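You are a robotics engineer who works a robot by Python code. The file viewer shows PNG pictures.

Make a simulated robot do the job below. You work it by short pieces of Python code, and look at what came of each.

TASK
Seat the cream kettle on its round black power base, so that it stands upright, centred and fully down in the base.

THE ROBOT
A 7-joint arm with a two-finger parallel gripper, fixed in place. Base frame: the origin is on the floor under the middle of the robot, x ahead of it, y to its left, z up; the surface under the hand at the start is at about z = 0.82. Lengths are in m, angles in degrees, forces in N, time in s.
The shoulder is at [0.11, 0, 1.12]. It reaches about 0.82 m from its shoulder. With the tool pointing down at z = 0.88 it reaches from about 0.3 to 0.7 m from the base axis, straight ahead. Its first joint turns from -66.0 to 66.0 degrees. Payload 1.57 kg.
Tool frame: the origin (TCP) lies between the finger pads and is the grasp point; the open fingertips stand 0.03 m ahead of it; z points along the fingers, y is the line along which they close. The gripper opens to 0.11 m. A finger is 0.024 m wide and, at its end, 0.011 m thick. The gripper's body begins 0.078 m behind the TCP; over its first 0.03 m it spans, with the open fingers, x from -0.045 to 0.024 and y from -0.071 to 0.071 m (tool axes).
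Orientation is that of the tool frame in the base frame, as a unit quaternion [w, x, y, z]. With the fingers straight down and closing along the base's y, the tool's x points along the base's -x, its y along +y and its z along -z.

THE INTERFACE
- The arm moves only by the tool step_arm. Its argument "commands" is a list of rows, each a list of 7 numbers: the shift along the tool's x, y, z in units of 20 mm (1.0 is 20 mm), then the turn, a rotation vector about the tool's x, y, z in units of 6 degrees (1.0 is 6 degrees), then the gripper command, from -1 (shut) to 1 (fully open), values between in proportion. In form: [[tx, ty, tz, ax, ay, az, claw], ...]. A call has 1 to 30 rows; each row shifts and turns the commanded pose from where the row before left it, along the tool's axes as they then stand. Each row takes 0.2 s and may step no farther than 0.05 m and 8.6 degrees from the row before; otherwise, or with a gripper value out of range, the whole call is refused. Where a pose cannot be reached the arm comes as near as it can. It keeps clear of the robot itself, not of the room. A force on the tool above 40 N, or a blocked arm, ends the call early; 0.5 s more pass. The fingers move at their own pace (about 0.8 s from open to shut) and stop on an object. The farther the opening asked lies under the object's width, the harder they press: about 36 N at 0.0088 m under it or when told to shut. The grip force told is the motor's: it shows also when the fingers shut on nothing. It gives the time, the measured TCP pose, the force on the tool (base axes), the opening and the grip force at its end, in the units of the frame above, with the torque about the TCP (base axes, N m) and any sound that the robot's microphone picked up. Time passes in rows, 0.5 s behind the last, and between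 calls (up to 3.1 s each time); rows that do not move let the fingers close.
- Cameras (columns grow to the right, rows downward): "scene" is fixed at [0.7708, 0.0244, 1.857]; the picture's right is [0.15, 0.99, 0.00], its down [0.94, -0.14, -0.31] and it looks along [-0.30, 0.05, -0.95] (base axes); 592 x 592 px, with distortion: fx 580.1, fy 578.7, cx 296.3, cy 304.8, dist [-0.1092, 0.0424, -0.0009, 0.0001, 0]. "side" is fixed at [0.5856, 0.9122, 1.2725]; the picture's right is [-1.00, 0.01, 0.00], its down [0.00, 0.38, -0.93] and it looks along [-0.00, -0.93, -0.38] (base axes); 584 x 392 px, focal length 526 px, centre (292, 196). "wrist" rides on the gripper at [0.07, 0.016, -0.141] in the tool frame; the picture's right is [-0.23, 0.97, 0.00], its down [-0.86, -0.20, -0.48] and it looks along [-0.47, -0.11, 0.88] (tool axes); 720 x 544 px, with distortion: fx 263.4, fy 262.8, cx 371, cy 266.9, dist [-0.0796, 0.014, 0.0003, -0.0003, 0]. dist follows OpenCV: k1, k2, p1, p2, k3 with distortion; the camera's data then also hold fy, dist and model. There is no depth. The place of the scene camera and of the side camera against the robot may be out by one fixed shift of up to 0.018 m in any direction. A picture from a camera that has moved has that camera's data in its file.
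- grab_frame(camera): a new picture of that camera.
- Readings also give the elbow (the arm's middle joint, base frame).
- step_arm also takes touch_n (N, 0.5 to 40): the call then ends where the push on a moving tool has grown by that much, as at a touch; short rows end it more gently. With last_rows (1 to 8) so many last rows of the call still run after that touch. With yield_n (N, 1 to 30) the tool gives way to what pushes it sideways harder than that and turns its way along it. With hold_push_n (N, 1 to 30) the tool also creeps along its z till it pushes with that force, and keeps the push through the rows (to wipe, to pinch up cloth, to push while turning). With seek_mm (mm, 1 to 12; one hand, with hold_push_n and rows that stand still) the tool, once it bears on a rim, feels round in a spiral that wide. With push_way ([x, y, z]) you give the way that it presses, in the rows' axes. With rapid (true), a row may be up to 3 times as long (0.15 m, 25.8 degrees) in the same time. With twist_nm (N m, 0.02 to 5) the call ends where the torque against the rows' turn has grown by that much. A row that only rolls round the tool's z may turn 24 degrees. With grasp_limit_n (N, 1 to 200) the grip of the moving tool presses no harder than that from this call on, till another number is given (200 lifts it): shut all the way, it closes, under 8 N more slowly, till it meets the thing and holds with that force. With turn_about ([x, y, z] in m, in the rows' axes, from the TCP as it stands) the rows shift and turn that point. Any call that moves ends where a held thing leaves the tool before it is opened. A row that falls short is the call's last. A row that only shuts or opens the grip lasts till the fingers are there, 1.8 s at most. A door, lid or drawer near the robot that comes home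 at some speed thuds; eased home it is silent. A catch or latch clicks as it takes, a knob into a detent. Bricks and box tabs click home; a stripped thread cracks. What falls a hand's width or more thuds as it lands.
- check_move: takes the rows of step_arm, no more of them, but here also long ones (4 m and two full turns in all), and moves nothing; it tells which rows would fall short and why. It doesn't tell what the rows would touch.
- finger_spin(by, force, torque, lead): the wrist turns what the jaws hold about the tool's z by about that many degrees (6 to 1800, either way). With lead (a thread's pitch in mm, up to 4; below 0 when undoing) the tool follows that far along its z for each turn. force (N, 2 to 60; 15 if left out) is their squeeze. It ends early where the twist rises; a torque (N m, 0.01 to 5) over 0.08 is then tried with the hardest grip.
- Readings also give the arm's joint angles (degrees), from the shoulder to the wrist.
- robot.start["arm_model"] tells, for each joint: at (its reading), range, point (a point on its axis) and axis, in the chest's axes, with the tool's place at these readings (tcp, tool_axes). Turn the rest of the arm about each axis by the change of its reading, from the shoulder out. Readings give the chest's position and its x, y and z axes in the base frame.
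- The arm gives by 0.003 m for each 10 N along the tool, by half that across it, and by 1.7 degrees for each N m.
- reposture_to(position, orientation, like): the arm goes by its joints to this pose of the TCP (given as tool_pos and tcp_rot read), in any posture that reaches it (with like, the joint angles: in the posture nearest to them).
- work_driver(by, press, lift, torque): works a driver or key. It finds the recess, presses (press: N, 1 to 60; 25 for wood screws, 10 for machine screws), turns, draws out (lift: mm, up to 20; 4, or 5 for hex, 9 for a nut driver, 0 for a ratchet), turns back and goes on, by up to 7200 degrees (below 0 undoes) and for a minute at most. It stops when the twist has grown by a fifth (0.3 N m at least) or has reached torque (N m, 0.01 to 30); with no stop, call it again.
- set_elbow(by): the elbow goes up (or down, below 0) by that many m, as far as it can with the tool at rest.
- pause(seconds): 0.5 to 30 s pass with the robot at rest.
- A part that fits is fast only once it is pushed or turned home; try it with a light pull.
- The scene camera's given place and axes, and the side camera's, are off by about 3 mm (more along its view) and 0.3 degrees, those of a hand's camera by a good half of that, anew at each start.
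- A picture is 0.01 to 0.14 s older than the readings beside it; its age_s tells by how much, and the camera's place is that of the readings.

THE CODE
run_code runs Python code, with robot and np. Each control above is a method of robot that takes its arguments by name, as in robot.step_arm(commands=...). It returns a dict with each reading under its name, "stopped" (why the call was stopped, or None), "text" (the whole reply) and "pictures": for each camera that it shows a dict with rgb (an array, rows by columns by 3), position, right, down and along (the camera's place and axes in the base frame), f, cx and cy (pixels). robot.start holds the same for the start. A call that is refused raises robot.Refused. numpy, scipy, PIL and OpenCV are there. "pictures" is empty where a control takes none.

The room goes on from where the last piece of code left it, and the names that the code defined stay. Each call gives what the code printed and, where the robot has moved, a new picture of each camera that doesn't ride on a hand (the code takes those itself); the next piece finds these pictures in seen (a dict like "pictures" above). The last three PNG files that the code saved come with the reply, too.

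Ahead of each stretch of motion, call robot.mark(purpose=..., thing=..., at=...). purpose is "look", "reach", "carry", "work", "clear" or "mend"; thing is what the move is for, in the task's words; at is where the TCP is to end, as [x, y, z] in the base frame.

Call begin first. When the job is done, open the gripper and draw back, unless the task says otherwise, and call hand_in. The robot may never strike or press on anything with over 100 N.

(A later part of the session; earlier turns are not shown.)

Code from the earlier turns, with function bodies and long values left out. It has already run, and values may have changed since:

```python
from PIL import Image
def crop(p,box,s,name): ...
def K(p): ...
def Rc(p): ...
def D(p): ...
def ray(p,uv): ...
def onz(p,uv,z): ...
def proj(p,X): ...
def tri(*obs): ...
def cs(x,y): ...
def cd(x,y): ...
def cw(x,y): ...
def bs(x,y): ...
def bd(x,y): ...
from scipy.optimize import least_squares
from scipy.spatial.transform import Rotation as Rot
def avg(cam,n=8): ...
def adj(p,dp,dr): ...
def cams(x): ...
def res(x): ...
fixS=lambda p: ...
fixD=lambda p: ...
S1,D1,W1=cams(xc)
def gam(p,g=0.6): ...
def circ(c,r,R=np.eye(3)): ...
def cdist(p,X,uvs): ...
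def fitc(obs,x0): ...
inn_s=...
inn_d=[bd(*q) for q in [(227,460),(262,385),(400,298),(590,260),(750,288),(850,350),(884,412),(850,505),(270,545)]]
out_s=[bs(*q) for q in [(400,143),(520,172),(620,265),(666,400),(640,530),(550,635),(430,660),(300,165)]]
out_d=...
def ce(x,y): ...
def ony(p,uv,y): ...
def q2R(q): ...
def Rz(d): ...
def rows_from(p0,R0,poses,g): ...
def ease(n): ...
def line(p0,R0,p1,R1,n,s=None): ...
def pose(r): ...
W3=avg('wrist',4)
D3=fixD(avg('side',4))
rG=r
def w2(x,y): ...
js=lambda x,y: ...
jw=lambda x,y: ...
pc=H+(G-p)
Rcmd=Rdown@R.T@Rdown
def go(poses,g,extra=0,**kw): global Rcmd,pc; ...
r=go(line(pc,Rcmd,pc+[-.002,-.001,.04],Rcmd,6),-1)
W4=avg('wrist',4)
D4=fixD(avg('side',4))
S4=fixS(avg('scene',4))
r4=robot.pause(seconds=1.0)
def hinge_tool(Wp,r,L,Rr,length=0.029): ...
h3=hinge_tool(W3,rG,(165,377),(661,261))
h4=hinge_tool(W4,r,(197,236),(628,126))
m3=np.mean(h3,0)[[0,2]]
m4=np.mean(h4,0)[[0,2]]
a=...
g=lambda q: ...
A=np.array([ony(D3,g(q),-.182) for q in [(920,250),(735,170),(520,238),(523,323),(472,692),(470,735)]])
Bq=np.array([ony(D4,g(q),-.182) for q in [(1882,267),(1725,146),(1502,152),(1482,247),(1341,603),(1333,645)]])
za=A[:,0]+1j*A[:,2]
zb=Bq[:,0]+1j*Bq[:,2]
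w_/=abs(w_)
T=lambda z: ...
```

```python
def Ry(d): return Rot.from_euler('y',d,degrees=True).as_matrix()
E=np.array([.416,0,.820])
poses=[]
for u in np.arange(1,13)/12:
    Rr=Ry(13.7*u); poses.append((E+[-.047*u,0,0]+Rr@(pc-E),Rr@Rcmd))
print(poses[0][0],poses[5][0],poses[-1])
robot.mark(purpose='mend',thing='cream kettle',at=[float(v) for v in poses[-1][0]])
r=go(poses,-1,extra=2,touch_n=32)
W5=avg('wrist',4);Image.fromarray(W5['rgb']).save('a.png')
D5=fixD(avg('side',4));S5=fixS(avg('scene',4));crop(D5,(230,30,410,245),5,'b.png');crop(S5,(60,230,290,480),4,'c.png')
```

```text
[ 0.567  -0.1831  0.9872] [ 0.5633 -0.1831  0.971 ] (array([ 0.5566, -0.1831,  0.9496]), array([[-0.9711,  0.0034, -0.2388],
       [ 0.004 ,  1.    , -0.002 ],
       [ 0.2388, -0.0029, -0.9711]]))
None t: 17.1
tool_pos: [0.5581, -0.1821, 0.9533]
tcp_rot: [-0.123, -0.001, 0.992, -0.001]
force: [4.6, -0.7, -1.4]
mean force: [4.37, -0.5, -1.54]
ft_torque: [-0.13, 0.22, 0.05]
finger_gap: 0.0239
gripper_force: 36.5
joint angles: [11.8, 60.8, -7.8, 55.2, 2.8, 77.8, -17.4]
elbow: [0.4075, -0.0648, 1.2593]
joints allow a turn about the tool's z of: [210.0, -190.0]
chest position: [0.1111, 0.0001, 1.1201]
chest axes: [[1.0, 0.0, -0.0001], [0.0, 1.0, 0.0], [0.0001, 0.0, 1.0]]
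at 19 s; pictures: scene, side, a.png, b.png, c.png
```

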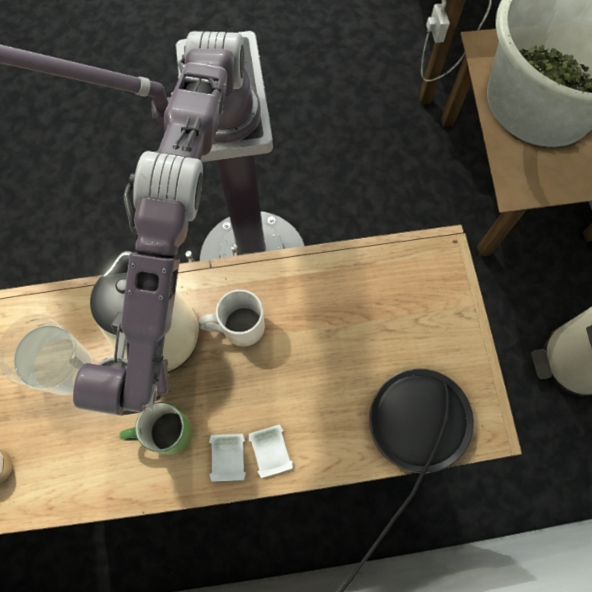

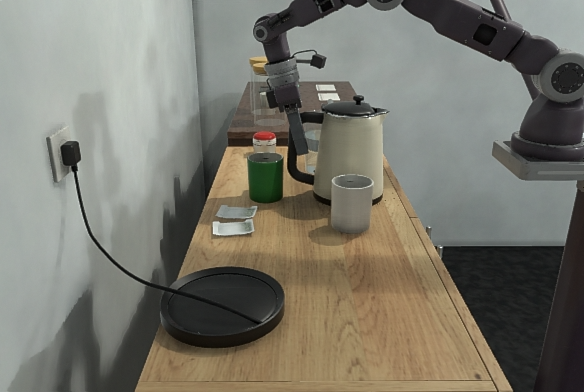

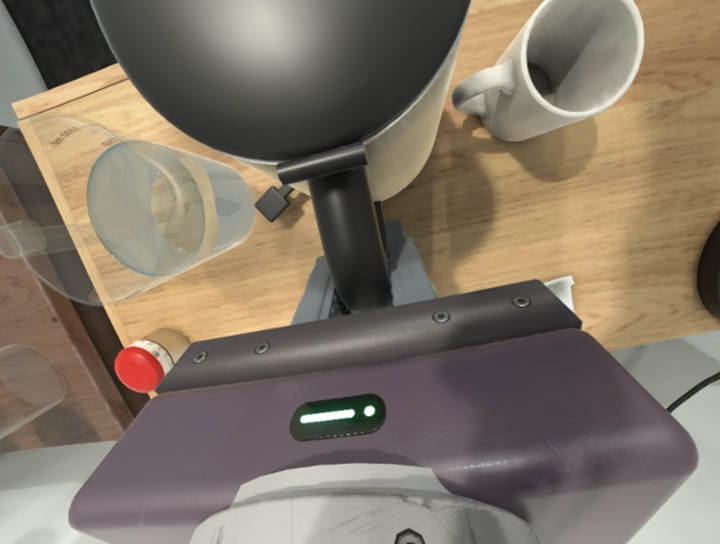

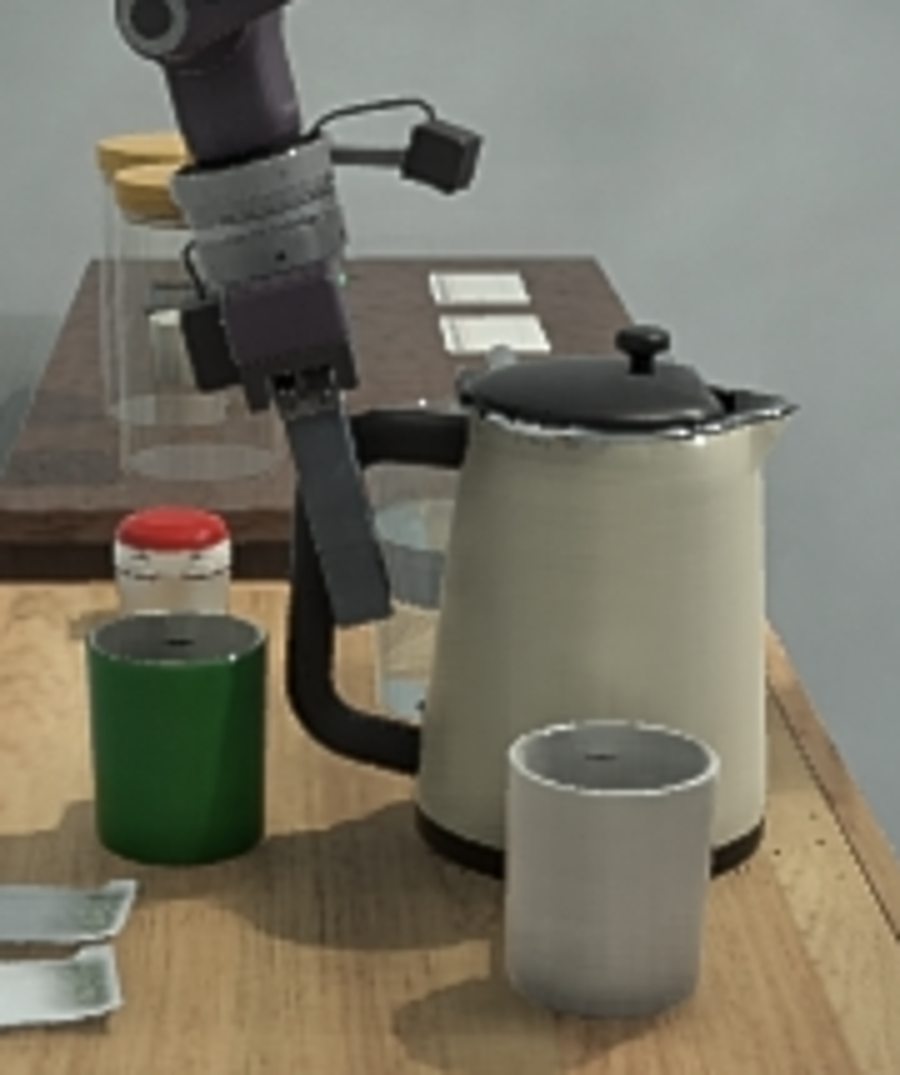

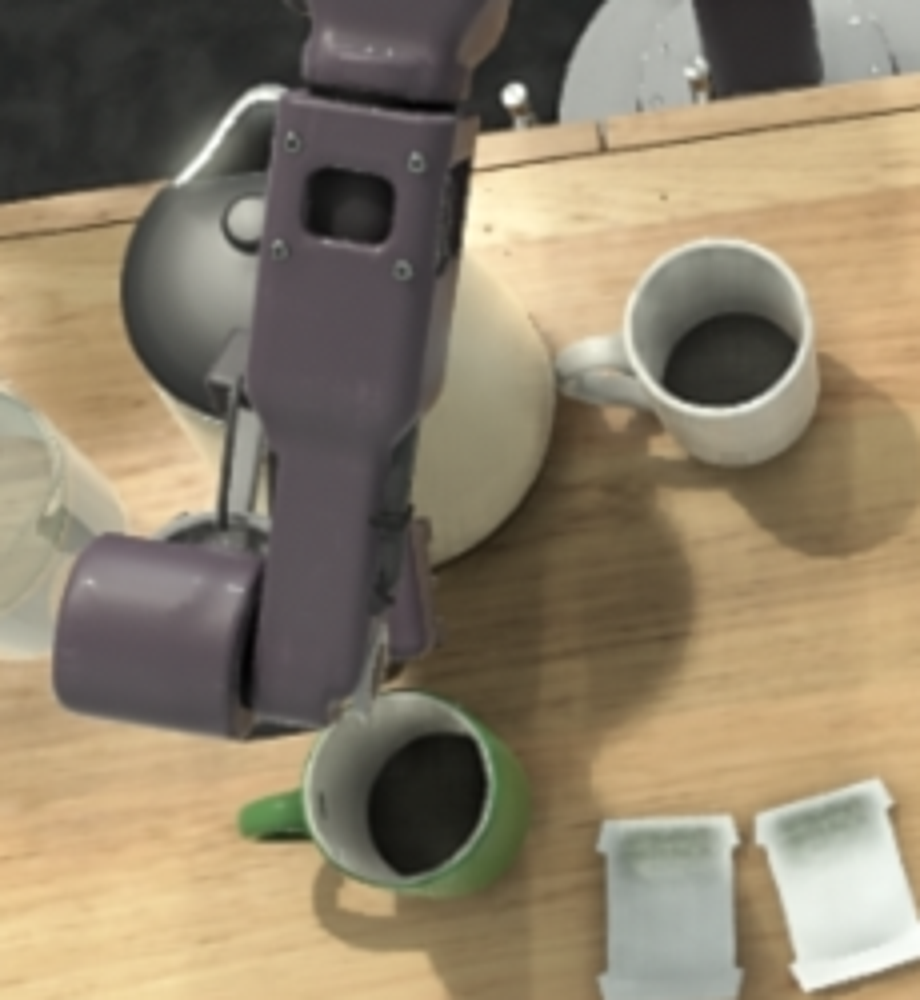

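```python
robot.mark(purpose='mend',thing='cream kettle',at=[.533,-.184,.958])
a=pc+[.001,0,-.001]; tgt=np.array([.5295,-.1843,.9565])
poses=[(a,Rcmd),(a,Rcmd),(a,Rcmd)]
r=go(poses,[-1,-.4,-.4])
r=go(line(a,Rcmd,tgt,Rcmd,8),-.4,touch_n=2.5)
W6=avg('wrist',4);Image.fromarray(W6['rgb']).save('a.png')
D6=fixD(avg('side',4));S6=fixS(avg('scene',4));crop(D6,(230,30,410,245),5,'b.png')
```

```text
None t: 20.8
tool_pos: [0.5582, -0.1836, 0.9485]
tcp_rot: [-0.121, 0.001, 0.993, -0.002]
force: [0.5, -0.6, -0.3]
mean force: [0.04, -0.12, 0.32]
ft_torque: [0.02, 0.01, -0.03]
finger_gap: 0.0329
gripper_force: 0.1
joint angles: [11.7, 60.8, -7.9, 56.1, 3.0, 76.5, -17.4]
elbow: [0.4112, -0.0666, 1.2608]
joints allow a turn about the tool's z of: [210.0, -190.0]
chest position: [0.111, 0.0001, 1.1201]
chest axes: [[1.0, 0.0, 0.0], [0.0, 1.0, 0.0], [0.0, 0.0, 1.0]]
stopped in row 8: the force on the tool changed by as much as was asked; the commanded pose now lies on the row's line, as far along as the tool got t: 23.2
tool_pos: [0.5332, -0.1847, 0.9551]
tcp_rot: [-0.119, 0.001, 0.993, -0.001]
force: [-0.2, -0.1, 0.3]
ft_torque: [0.01, 0.0, 0.0]
finger_gap: 0.0329
gripper_force: 0.1
joint angles: [11.4, 55.9, -9.4, 66.5, 3.7, 71.2, -19.2]
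elbow: [0.3981, -0.0623, 1.2892]
joints allow a turn about the tool's z of: [220.0, -190.0]
chest position: [0.111, 0.0001, 1.1201]
chest axes: [[1.0, 0.0, 0.0], [0.0, 1.0, 0.0], [0.0, 0.0, 1.0]]
stopped in row 8: the force on the tool changed by as much as was asked; the commanded pose now lies on the row's line, as far along as the tool got
at 26 s; pictures: scene, side, a.png, b.png
```

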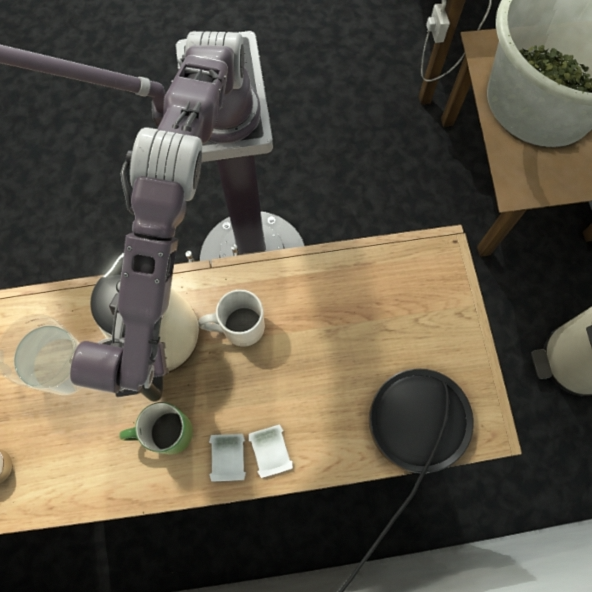

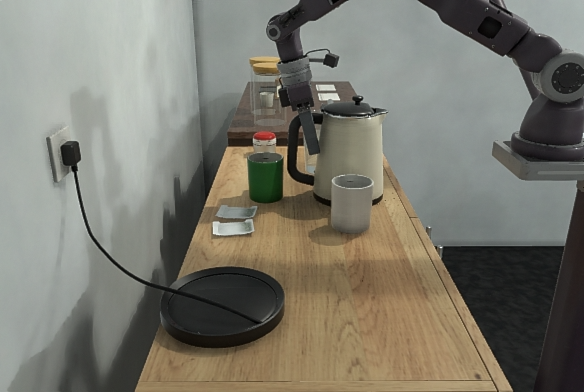

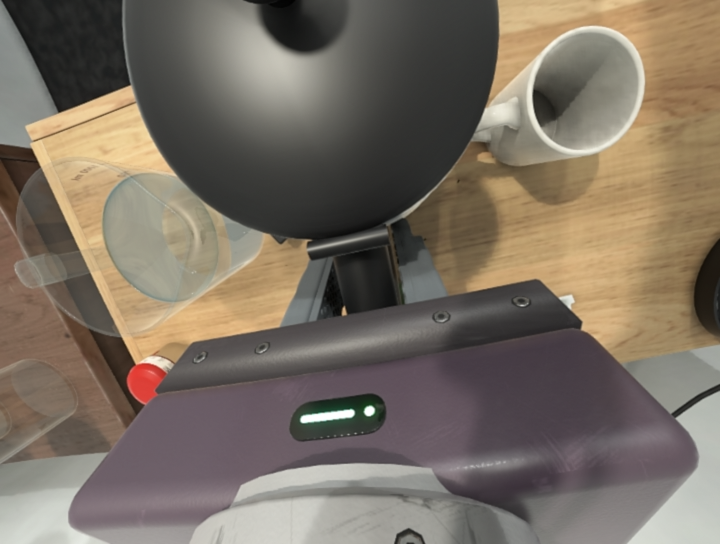

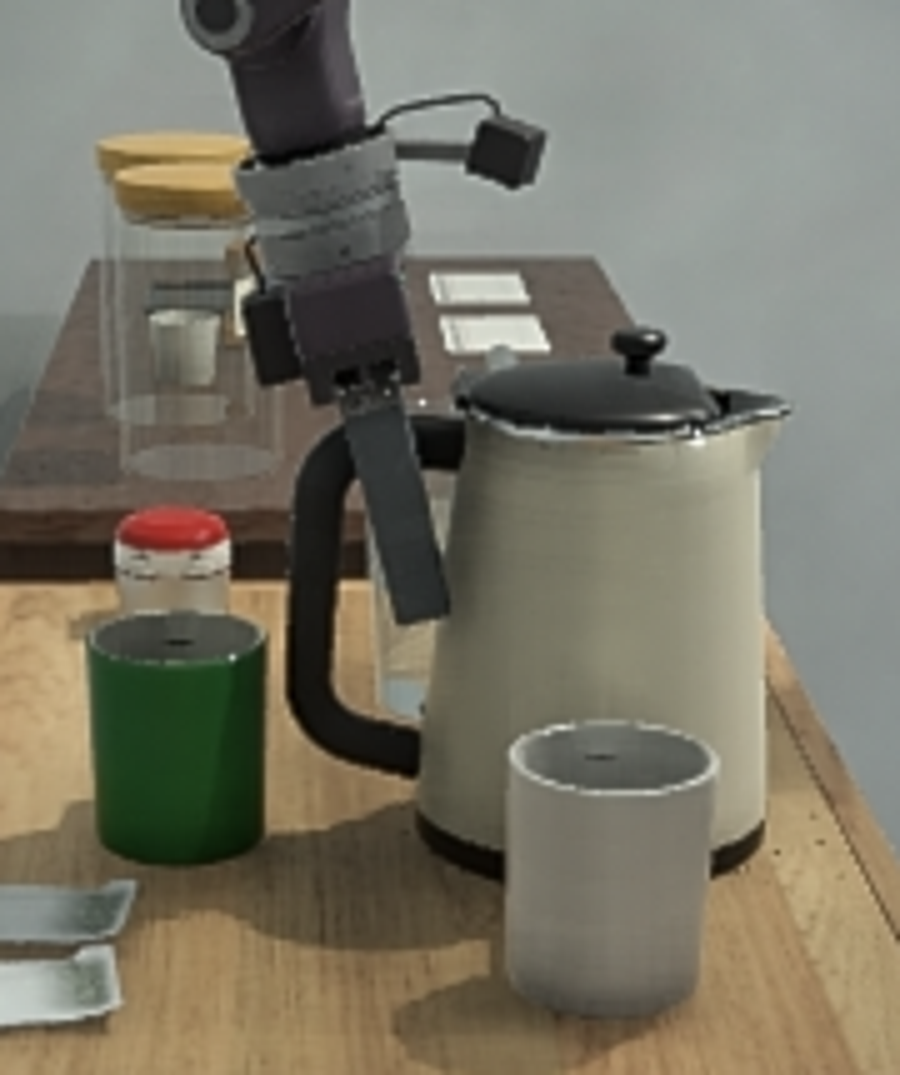

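```python
pc=np.array([.5332,-.1842,.9555]);r6=r
r=robot.step_arm(commands=[[0,0,0,0,0,0,-1]]*2);print(r['text']);r7=r
W7=avg('wrist',3);D7=fixD(avg('side',4));S7=fixS(avg('scene',4))
robot.mark(purpose='carry',thing='cream kettle',at=[.595,.277,.97])
r=go(line(pc,Rcmd,pc+[-.002,0,.022],Ry(2.0)@Rcmd,5),-1,extra=3);r8=r
W8=avg('wrist',4);Image.fromarray(np.hstack([W7['rgb'],W8['rgb']])).save('a.png')
D8=fixD(avg('side',4));S8=fixS(avg('scene',4))
a=np.hstack([D7['rgb'][70:215,235:395],D8['rgb'][70:215,235:395]]);a=(255*(a/255.)**.6).astype(np.uint8);crop(a,(0,0,320,145),6,'c.png')
```

```text
t: 30.0
tool_pos: [0.5327, -0.1835, 0.9546]
tcp_rot: [-0.119, 0.001, 0.993, -0.001]
force: [2.3, 2.1, -0.1]
mean force: [1.69, 1.46, 0.14]
ft_torque: [-0.04, 0.03, -0.05]
finger_gap: 0.024
gripper_force: 36.2
joint angles: [11.3, 55.9, -9.4, 66.4, 3.7, 71.2, -19.0]
elbow: [0.3981, -0.0623, 1.2892]
joints allow a turn about the tool's z of: [220.0, -190.0]
chest position: [0.1111, 0.0001, 1.1201]
chest axes: [[1.0, 0.0, -0.0001], [0.0, 1.0, 0.0], [0.0001, 0.0, 1.0]]
None t: 34.2
tool_pos: [0.5335, -0.1839, 0.9779]
tcp_rot: [-0.133, 0.003, 0.991, 0.0]
force: [0.3, 1.2, -14.5]
mean force: [0.44, 0.63, -13.68]
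ft_torque: [0.11, -0.99, -0.05]
finger_gap: 0.024
gripper_force: 36.2
joint angles: [11.7, 55.3, -9.0, 62.4, 2.8, 77.2, -18.5]
elbow: [0.3938, -0.0621, 1.289]
joints allow a turn about the tool's z of: [210.0, -190.0]
chest position: [0.1112, 0.0001, 1.1201]
chest axes: [[1.0, 0.0, -0.0002], [0.0, 1.0, 0.0], [0.0002, 0.0, 1.0]]
at 34 s; pictures: scene, side, a.png, c.png
```

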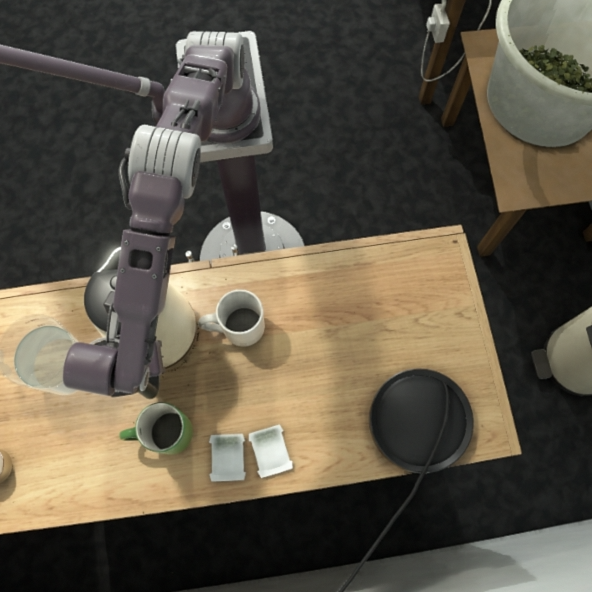

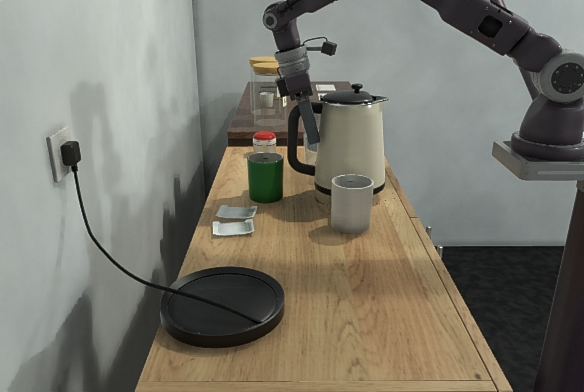

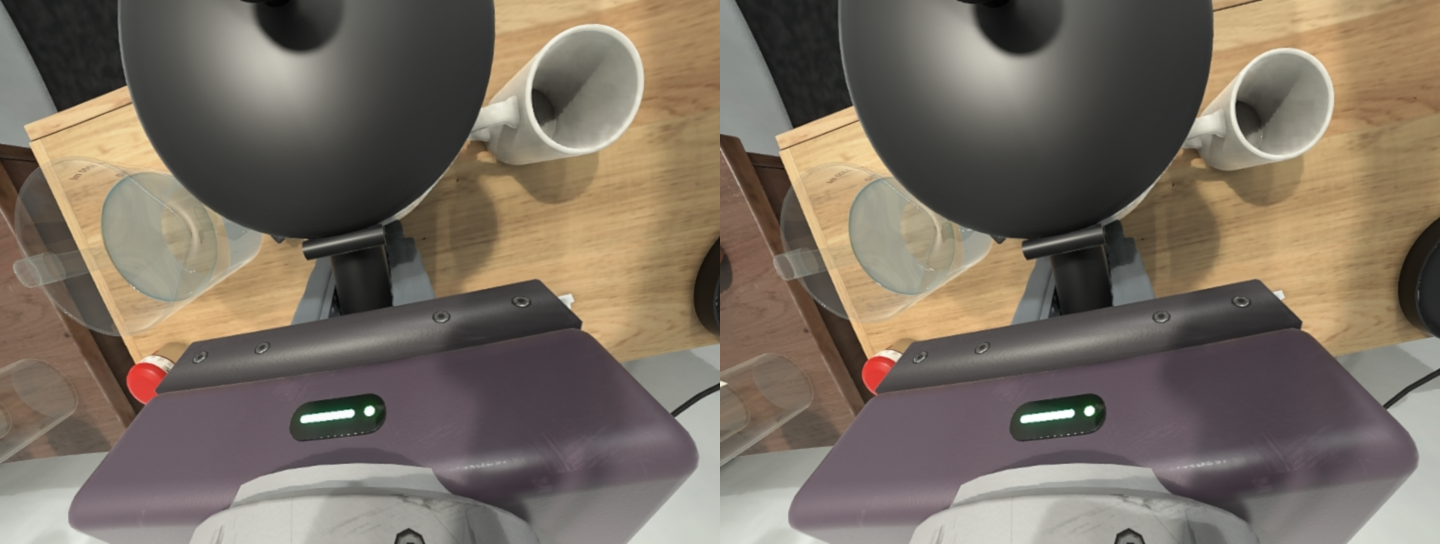

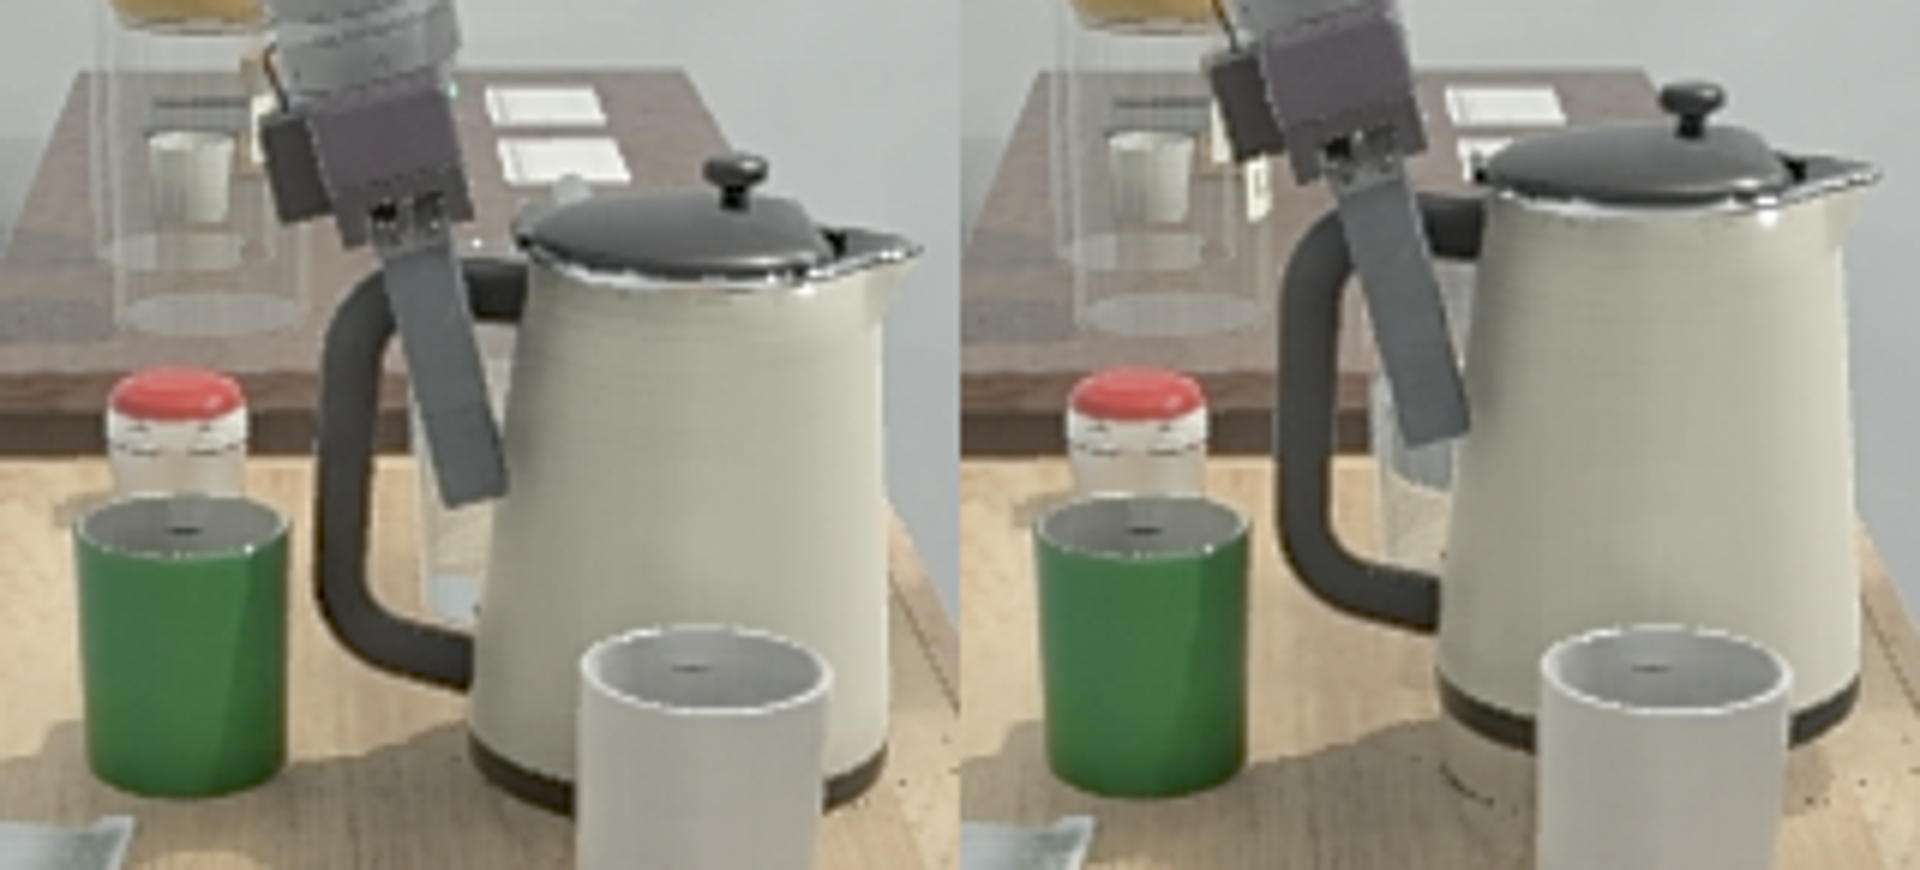

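```python
p7,R7=pose(r7);p8,R8=pose(r8)
lw=[(119,20),(125,75),(150,140),(200,205),(260,235),(430,185),(470,130),(490,70),(494,20)]
s_=least_squares(lambda x:cdist(W7,circ([x[0],x[1],1.0175],x[2]),lw),[.449,-.185,.06],diff_step=1e-3);print('lid by wrist',s_.x,s_.fun)
for nm,c,u,z in [('S in',S1,inn_s,.835),('D in',D1,inn_d,.835),('S out',S1,out_s,.842),('D out',D1,out_d,.842)]:
    s_=least_squares(lambda x:cdist(c,circ([x[0],x[1],z],x[2]),u),[.68,.26,.08],diff_step=1e-3);print(nm,s_.x,np.abs(s_.fun).max())
KC=np.array([.4485,-.1850,.820]);kT=R7.T@(KC-p7);kR=R7.T
K8=pc+Rcmd@kT;print('now',K8,p8+R8@kT)
def sm(t): t=np.clip(t,0,1);return t*t*(3-2*t)
def trap(t,a=.15,b=.25):
    tt=np.linspace(0,1,1001);v=np.minimum(np.minimum(tt/a,(1-tt)/b),1);c=np.cumsum(v);return np.interp(t,tt,c/c[-1])
Bc=np.array([.6775,.262]);plan=[]
for i in range(1,31):
    t=i/30;psi=170*trap(t);s=sm((i-7)/23)
    z=K8[2]+(.948-K8[2])*sm(i/10)+(.878-.948)*sm((i-20)/10)
    Kp=np.r_[K8[:2]+(Bc-K8[:2])*s,z];Rt=Rz(psi)@Ry(-1.6*sm(i/12))@Rcmd
    plan.append((Kp-Rt@kT,Rt))
    Rk=Rt@kR;pad=Kp+Rk@np.array([.052,-.114,.023])
    print(i,round(psi),Kp,plan[-1][0],'paddle z %.3f to jug axis %.3f lip %.3f'%(pad[2],np.linalg.norm(pad[:2]-[.489,-.3585]),np.linalg.norm(pad[:2]-[.495,-.287])),'white handle %.3f'%(np.linalg.norm(Kp[:2]-[.456,-.097])-.0785))
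print(robot.check_move(commands=rows_from(pc,Rcmd,plan,-1))['text'])
```

```text
lid by wrist [ 0.4482 -0.1858  0.0614] [ 0.1449  0.0617  1.6293 -1.6238 -1.0384  1.5309  0.5982 -0.1819 -1.0612]
S in [0.6782 0.2614 0.08  ] 0.515895351891324
D in [0.6763 0.2618 0.0786] 0.7157593223895118
S out [0.6786 0.2622 0.0901] 1.100820404467946
D out [0.6765 0.2627 0.0893] 0.5406841658419504
now [ 0.442  -0.1856  0.8462] [ 0.4455 -0.1848  0.8457]
1 1 [ 0.442  -0.1856  0.849 ] [ 0.5311 -0.1829  0.9804] paddle z 0.870 to jug axis 0.060 lip 0.012 white handle 0.011
2 3 [ 0.442  -0.1856  0.8567] [ 0.5307 -0.1792  0.9883] paddle z 0.878 to jug axis 0.063 lip 0.011 white handle 0.011
3 7 [ 0.442  -0.1856  0.8681] [ 0.5298 -0.1732  0.9999] paddle z 0.889 to jug axis 0.069 lip 0.014 white handle 0.011
4 13 [ 0.442  -0.1856  0.882 ] [ 0.5278 -0.1649  1.014 ] paddle z 0.904 to jug axis 0.079 lip 0.023 white handle 0.011
5 20 [ 0.442  -0.1856  0.8971] [ 0.5242 -0.1549  1.0294] paddle z 0.919 to jug axis 0.092 lip 0.036 white handle 0.011
6 27 [ 0.442  -0.1856  0.9121] [ 0.5194 -0.1452  1.0447] paddle z 0.934 to jug axis 0.107 lip 0.050 white handle 0.011
7 34 [ 0.442  -0.1856  0.926 ] [ 0.5134 -0.1362  1.0589] paddle z 0.948 to jug axis 0.123 lip 0.065 white handle 0.011
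8 41 [ 0.4433 -0.1832  0.9374] [ 0.5078 -0.1256  1.0706] paddle z 0.960 to jug axis 0.141 lip 0.081 white handle 0.009
9 48 [ 0.447  -0.1761  0.9451] [ 0.5037 -0.1112  1.0786] paddle z 0.968 to jug axis 0.164 lip 0.102 white handle 0.001
10 55 [ 0.453  -0.1648  0.948 ] [ 0.501  -0.0937  1.0816] paddle z 0.970 to jug axis 0.192 lip 0.128 white handle -0.011
11 62 [ 0.4609 -0.1497  0.948 ] [ 0.4997 -0.0735  1.0817] paddle z 0.971 to jug axis 0.224 lip 0.159 white handle -0.026
12 69 [ 0.4706 -0.1314  0.948 ] [ 0.4996 -0.051   1.0818] paddle z 0.971 to jug axis 0.258 lip 0.192 white handle -0.041
13 76 [ 0.4817 -0.1102  0.948 ] [ 0.5006 -0.0268  1.0818] paddle z 0.971 to jug axis 0.295 lip 0.228 white handle -0.050
14 83 [ 0.4942 -0.0865  0.948 ] [ 0.5027 -0.0014  1.0818] paddle z 0.971 to jug axis 0.334 lip 0.267 white handle -0.039
15 90 [ 0.5077 -0.0608  0.948 ] [0.5056 0.0246 1.0818] paddle z 0.971 to jug axis 0.375 lip 0.306 white handle -0.015
16 98 [ 0.522  -0.0337  0.948 ] [0.5094 0.0509 1.0818] paddle z 0.971 to jug axis 0.415 lip 0.346 white handle 0.013
17 105 [ 0.5369 -0.0054  0.948 ] [0.5139 0.077  1.0818] paddle z 0.971 to jug axis 0.456 lip 0.387 white handle 0.044
18 112 [0.5521 0.0236 0.948 ] [0.5192 0.1025 1.0818] paddle z 0.971 to jug axis 0.496 lip 0.426 white handle 0.076
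19 119 [0.5674 0.0528 0.948 ] [0.525  0.127  1.0818] paddle z 0.971 to jug axis 0.534 lip 0.464 white handle 0.108
20 126 [0.5827 0.0817 0.948 ] [0.5314 0.1502 1.0818] paddle z 0.971 to jug axis 0.571 lip 0.501 white handle 0.141
21 133 [0.5975 0.11   0.946 ] [0.5383 0.1716 1.0798] paddle z 0.969 to jug axis 0.605 lip 0.534 white handle 0.172
22 140 [0.6118 0.1372 0.9407] [0.5454 0.191  1.0745] paddle z 0.963 to jug axis 0.636 lip 0.565 white handle 0.203
23 147 [0.6253 0.1628 0.9329] [0.5529 0.2082 1.0667] paddle z 0.955 to jug axis 0.664 lip 0.593 white handle 0.232
24 153 [0.6378 0.1865 0.9234] [0.5609 0.2239 1.0571] paddle z 0.946 to jug axis 0.688 lip 0.617 white handle 0.258
25 158 [0.649  0.2077 0.913 ] [0.569  0.238  1.0468] paddle z 0.936 to jug axis 0.708 lip 0.637 white handle 0.282
26 163 [0.6586 0.2261 0.9026] [0.5766 0.2504 1.0364] paddle z 0.925 to jug axis 0.726 lip 0.655 white handle 0.303
27 166 [0.6665 0.2411 0.8931] [0.5833 0.2607 1.0269] paddle z 0.916 to jug axis 0.739 lip 0.668 white handle 0.320
28 168 [0.6725 0.2524 0.8853] [0.5885 0.2686 1.0191] paddle z 0.908 to jug axis 0.750 lip 0.679 white handle 0.333
29 170 [0.6762 0.2595 0.88  ] [0.5919 0.2736 1.0137] paddle z 0.903 to jug axis 0.756 lip 0.685 white handle 0.341
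30 170 [0.6775 0.262  0.878 ] [0.5931 0.2754 1.0118] paddle z 0.901 to jug axis 0.758 lip 0.687 white handle 0.343
every row is in reach
at 34 s; pictures: scene, side
```

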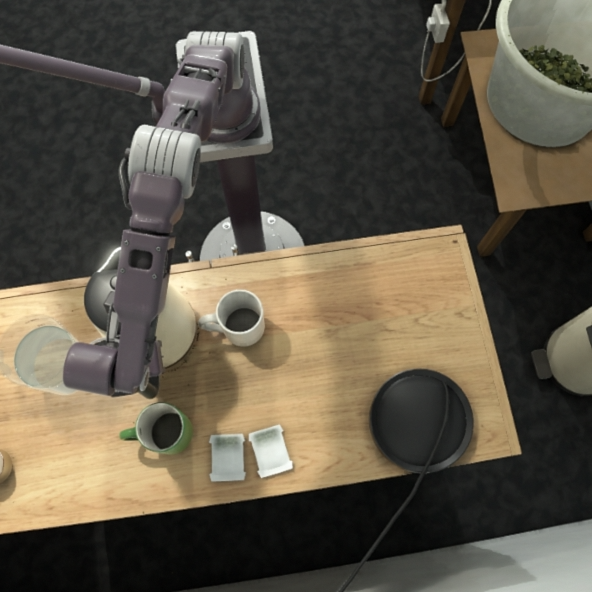

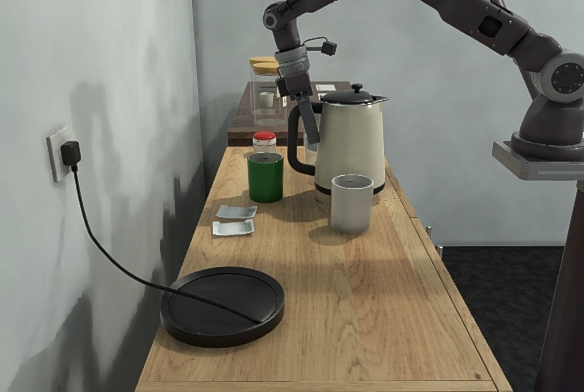

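```python
robot.mark(purpose='carry',thing='cream kettle',at=[.593,.275,.969])
r=go(plan,-1);r9=r
p9,R9=pose(r);print(p9+R9@kT,(R9@kR)[:,2])
W9=avg('wrist',4);Image.fromarray(W9['rgb']).save('a.png')
D9=fixD(avg('side',6));S9=fixS(avg('scene',6))
crop(gam(S9),(340,320,540,540),5,'b.png');crop(gam(D9),(120,110,340,370),5,'c.png')
```

```text
None t: 42.1
tool_pos: [0.5929, 0.2753, 1.0122]
tcp_rot: [0.011, 0.988, -0.088, 0.124]
force: [-0.2, -0.2, -12.7]
ft_torque: [0.16, 0.97, -0.05]
finger_gap: 0.024
gripper_force: 36.0
joint angles: [-24.5, 50.2, 28.4, 71.9, -39.2, 58.4, -107.7]
elbow: [0.3563, 0.124, 1.3165]
joints allow a turn about the tool's z of: [320.0, -70.0]
chest position: [0.1112, 0.0002, 1.1201]
chest axes: [[1.0, 0.0, -0.0002], [0.0, 1.0, -0.0001], [0.0002, 0.0001, 1.0]]
[0.6775 0.2615 0.8785] [-0.0106  0.0041  0.9999]
at 42 s; pictures: scene, side, a.png, b.png, c.png
```

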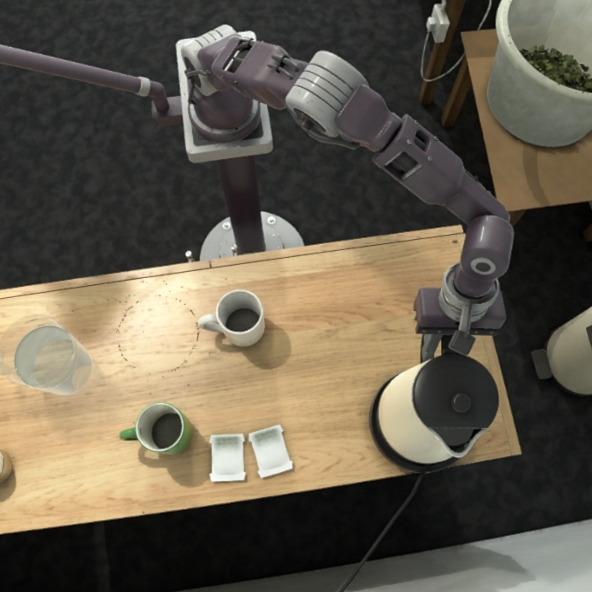

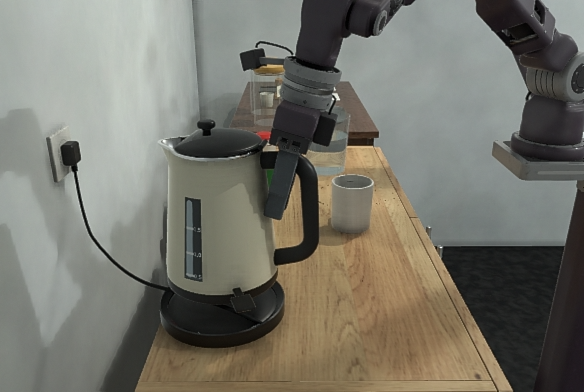

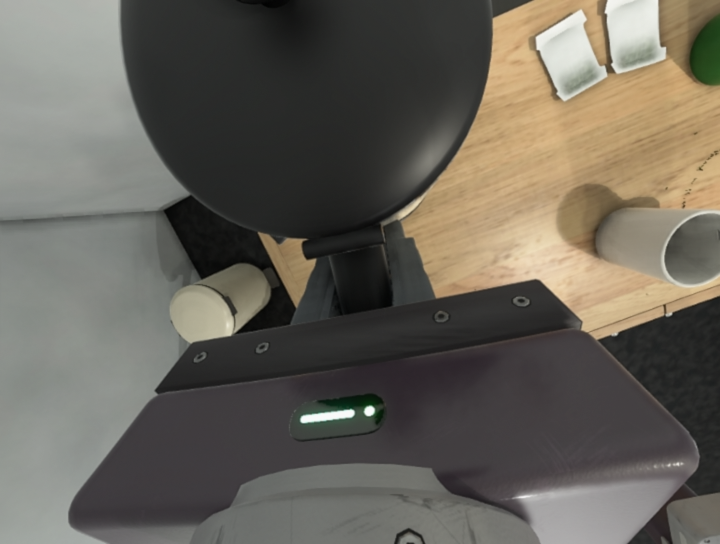

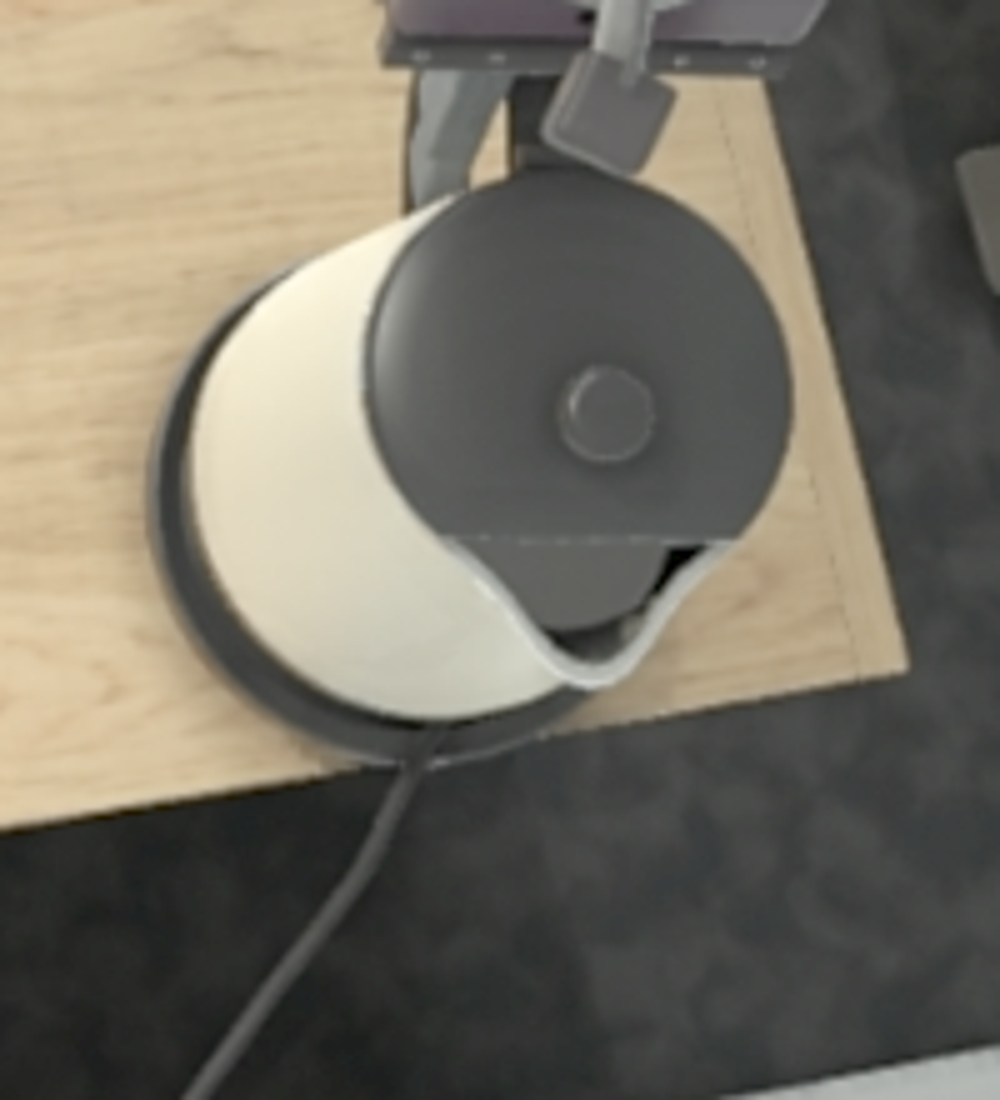

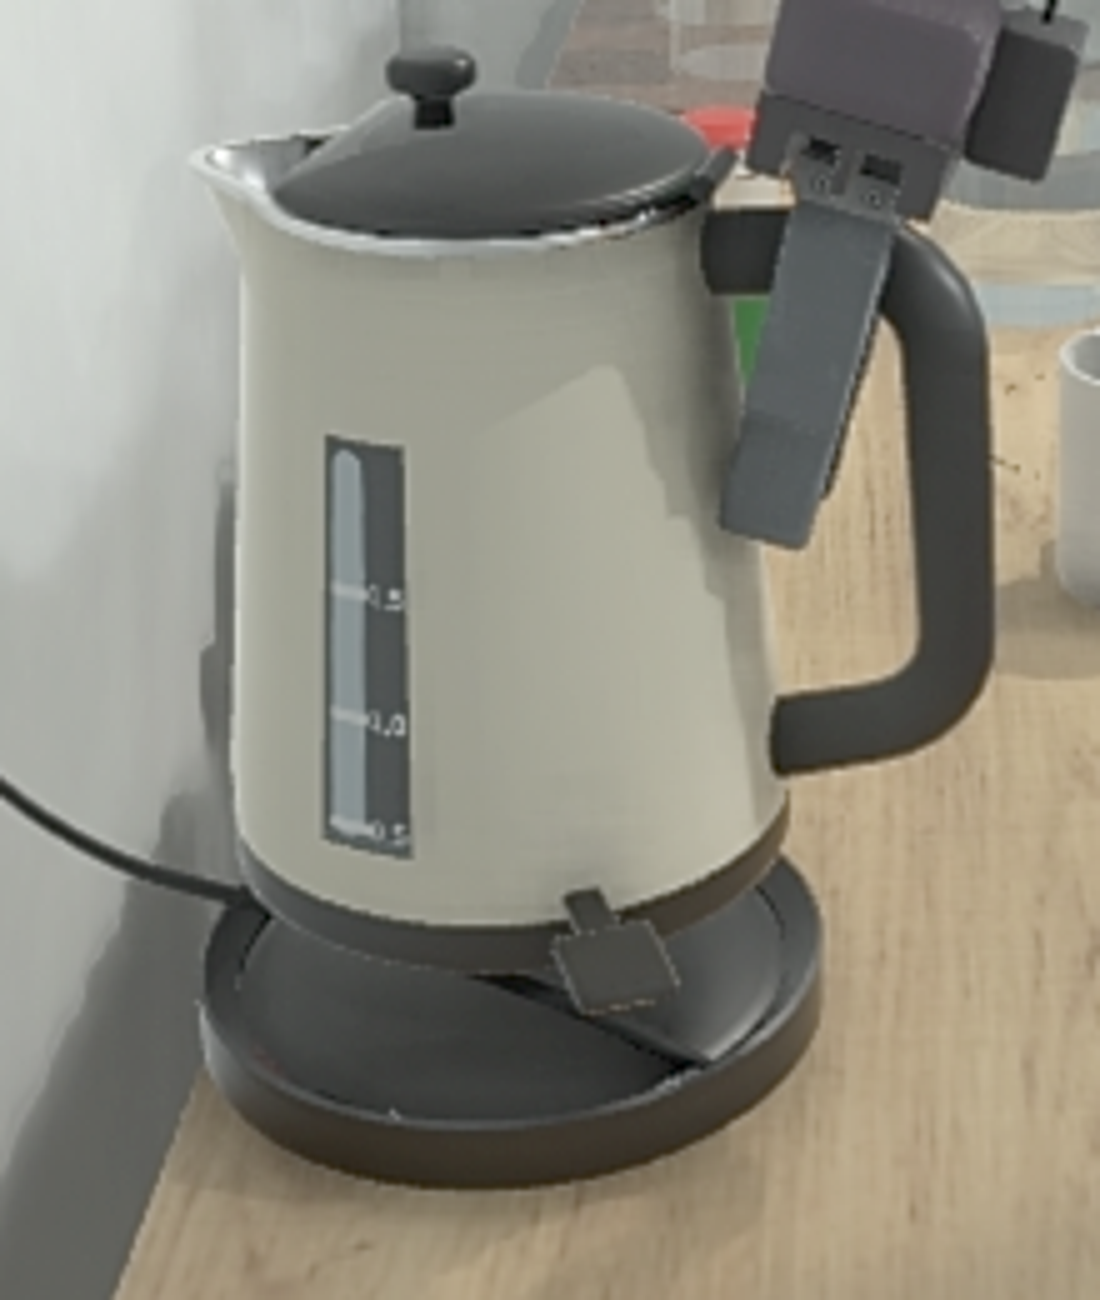

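```python
fs=lambda x,y:(340+x/5-.5,320+y/5-.5);fd=lambda x,y:(120+x/5-.5,110+y/5-.5)
def edges(p,c,r,a0,a1,n=25,w=2.5,sign=0):
    from scipy.ndimage import map_coordinates
    g=p['rgb'].astype(float).mean(2);out=[]
    for a in np.radians(np.linspace(a0,a1,n)):
        U=proj(p,[np.array(c)+r*np.array([np.cos(b),np.sin(b),0]) for b in(a,a+.01)]);t=U[1]-U[0];nn=np.array([t[1],-t[0]])/np.linalg.norm(t)
        if nn@(U[0]-proj(p,c)[0])<0: nn=-nn
        ss=np.arange(-w,w+.01,.1);q=U[0]+ss[:,None]*nn;v=map_coordinates(g,[q[:,1],q[:,0]],order=3);d=np.gradient(v)
        out.append(q[np.argmax(d*sign if sign else np.abs(d))])
    return out
ks=[fs(*q) for q in [(205,375),(192,470),(215,570),(270,655),(350,703),(440,719),(530,699)]]
kd=[fd(*q) for q in [(243,845),(290,887),(370,915),(470,926),(550,924),(680,893),(745,853),(785,800)]]
f=fitc([(S9,ks),(D9,kd)],[.678,.262,.89,.078]);print('foot band top',f)
es=edges(S9,f[0][:3],f[0][3],-110,20,sign=-1);ed=edges(D9,f[0][:3],f[0][3],20,100,sign=-1)+edges(D9,f[0][:3],f[0][3],125,175,15,sign=-1)
f=fitc([(S9,es),(D9,ed)],f[0]);print('refined',f)
for nm,c,u in [('S',S9,es),('D',D9,ed)]:
    s_=least_squares(lambda x:cdist(c,circ([x[0],x[1],f[0][2]],x[2]),u),[.68,.26,.08],diff_step=1e-3);print(nm,s_.x,np.abs(s_.fun).max())
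ls=[fs(*q) for q in [(370,360),(395,265),(460,197),(660,192),(745,260),(792,380),(778,475),(395,480)]]
print('lid',least_squares(lambda x:cdist(S9,circ([x[0],x[1],1.076],x[2]),ls),[.68,.26,.06],diff_step=1e-3).x)
print('knob',tri((S9,fs(607,413)),(D9,fd(431,68))),'spout',tri((S9,fs(592,686)),(D9,fd(192,160))))
# base: outer silhouettes
e1=edges(S1,[.678,.262,.842],.091,70,230,sign=1);e2=edges(D1,[.677,.262,.842],.090,200,320,sign=1);e3=edges(D1,[.677,.262,.821],.091,40,170,sign=1)
def rb(x): return np.r_[cdist(S1,circ(x[:3],x[3]),e1),cdist(D1,circ(x[:3],x[3]),e2+out_d[6:]),cdist(D1,circ([x[0],x[1],x[4]],x[3]),e3)]
s_=least_squares(rb,[.678,.262,.842,.09,.82],diff_step=1e-3,loss='soft_l1');print('base',s_.x,s_.fun.std())
print('kin', p9+R9@kT, (R9@kR)[:,2])
```

```text
foot band top (array([0.6749, 0.2576, 0.8935, 0.0799]), np.float64(0.8929668943828735))
refined (array([0.6742, 0.2582, 0.8949, 0.0799]), np.float64(1.6160731580019772))
S [0.6761 0.2579 0.0789] 0.3716953675255644
D [0.6734 0.2597 0.0788] 1.7305348331462018
lid [0.6741 0.2604 0.0583]
knob (array([0.686 , 0.2581, 1.0997]), [0.0006, 0.0006]) spout (array([0.7531, 0.2461, 1.072 ]), [0.0011, 0.0011])
base [0.677  0.2627 0.8425 0.089  0.8214] 0.3778805313274315
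kin [0.6775 0.2615 0.8785] [-0.0106  0.0041  0.9999]
at 42 s; pictures: none, as the robot has not moved
```

```python
K9=pc+Rcmd@kT;R9c=Rcmd.copy();poses=[]
zs=[.873,.868,.863,.858,.853,.848,.844,.841,.8385,.8365,.835,.8335,.832,.8305,.829,.8275]
for i,z in enumerate(zs):
    u=min(1,(i+1)/5);Rt=Rot.from_rotvec(np.array([.007,.010,0])*u).as_matrix()@R9c
    Kp=np.array([K9[0]+.0023*u,K9[1]+.003*u,z]);poses.append((Kp-Rt@kT,Rt))
r=go(poses,-1,touch_n=10);r10=r
p10,R10=pose(r);print(p10+R10@kT,(R10@kR)[:,2])
W10=avg('wrist',3);Image.fromarray(W10['rgb']).save('a.png')
D10=fixD(avg('side',6));S10=fixS(avg('scene',6))
crop(gam(S10),(340,320,540,540),5,'b.png');crop(gam(D10),(120,110,340,370),5,'c.png')
```

```text
stopped in row 11: the force on the tool changed by as much as was asked; the commanded pose now lies on the row's line, as far along as the tool got t: 44.9
tool_pos: [0.5953, 0.2786, 0.9783]
tcp_rot: [0.006, 0.988, -0.089, 0.127]
force: [0.7, 0.5, -8.8]
ft_torque: [0.27, 0.46, 0.02]
finger_gap: 0.024
gripper_force: 35.9
joint angles: [-25.0, 52.9, 26.5, 74.3, -41.1, 52.7, -105.2]
elbow: [0.3619, 0.1305, 1.3036]
joints allow a turn about the tool's z of: [330.0, -80.0]
chest position: [0.1111, 0.0002, 1.1201]
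chest axes: [[1.0, 0.0, -0.0001], [0.0, 1.0, -0.0001], [0.0001, 0.0001, 1.0]]
stopped in row 11: the force on the tool changed by as much as was asked; the commanded pose now lies on the row's line, as far along as the tool got
[0.6808 0.266  0.8451] [-0.0174 -0.0055  0.9998]
at 45 s; pictures: scene, side, a.png, b.png, c.png
```

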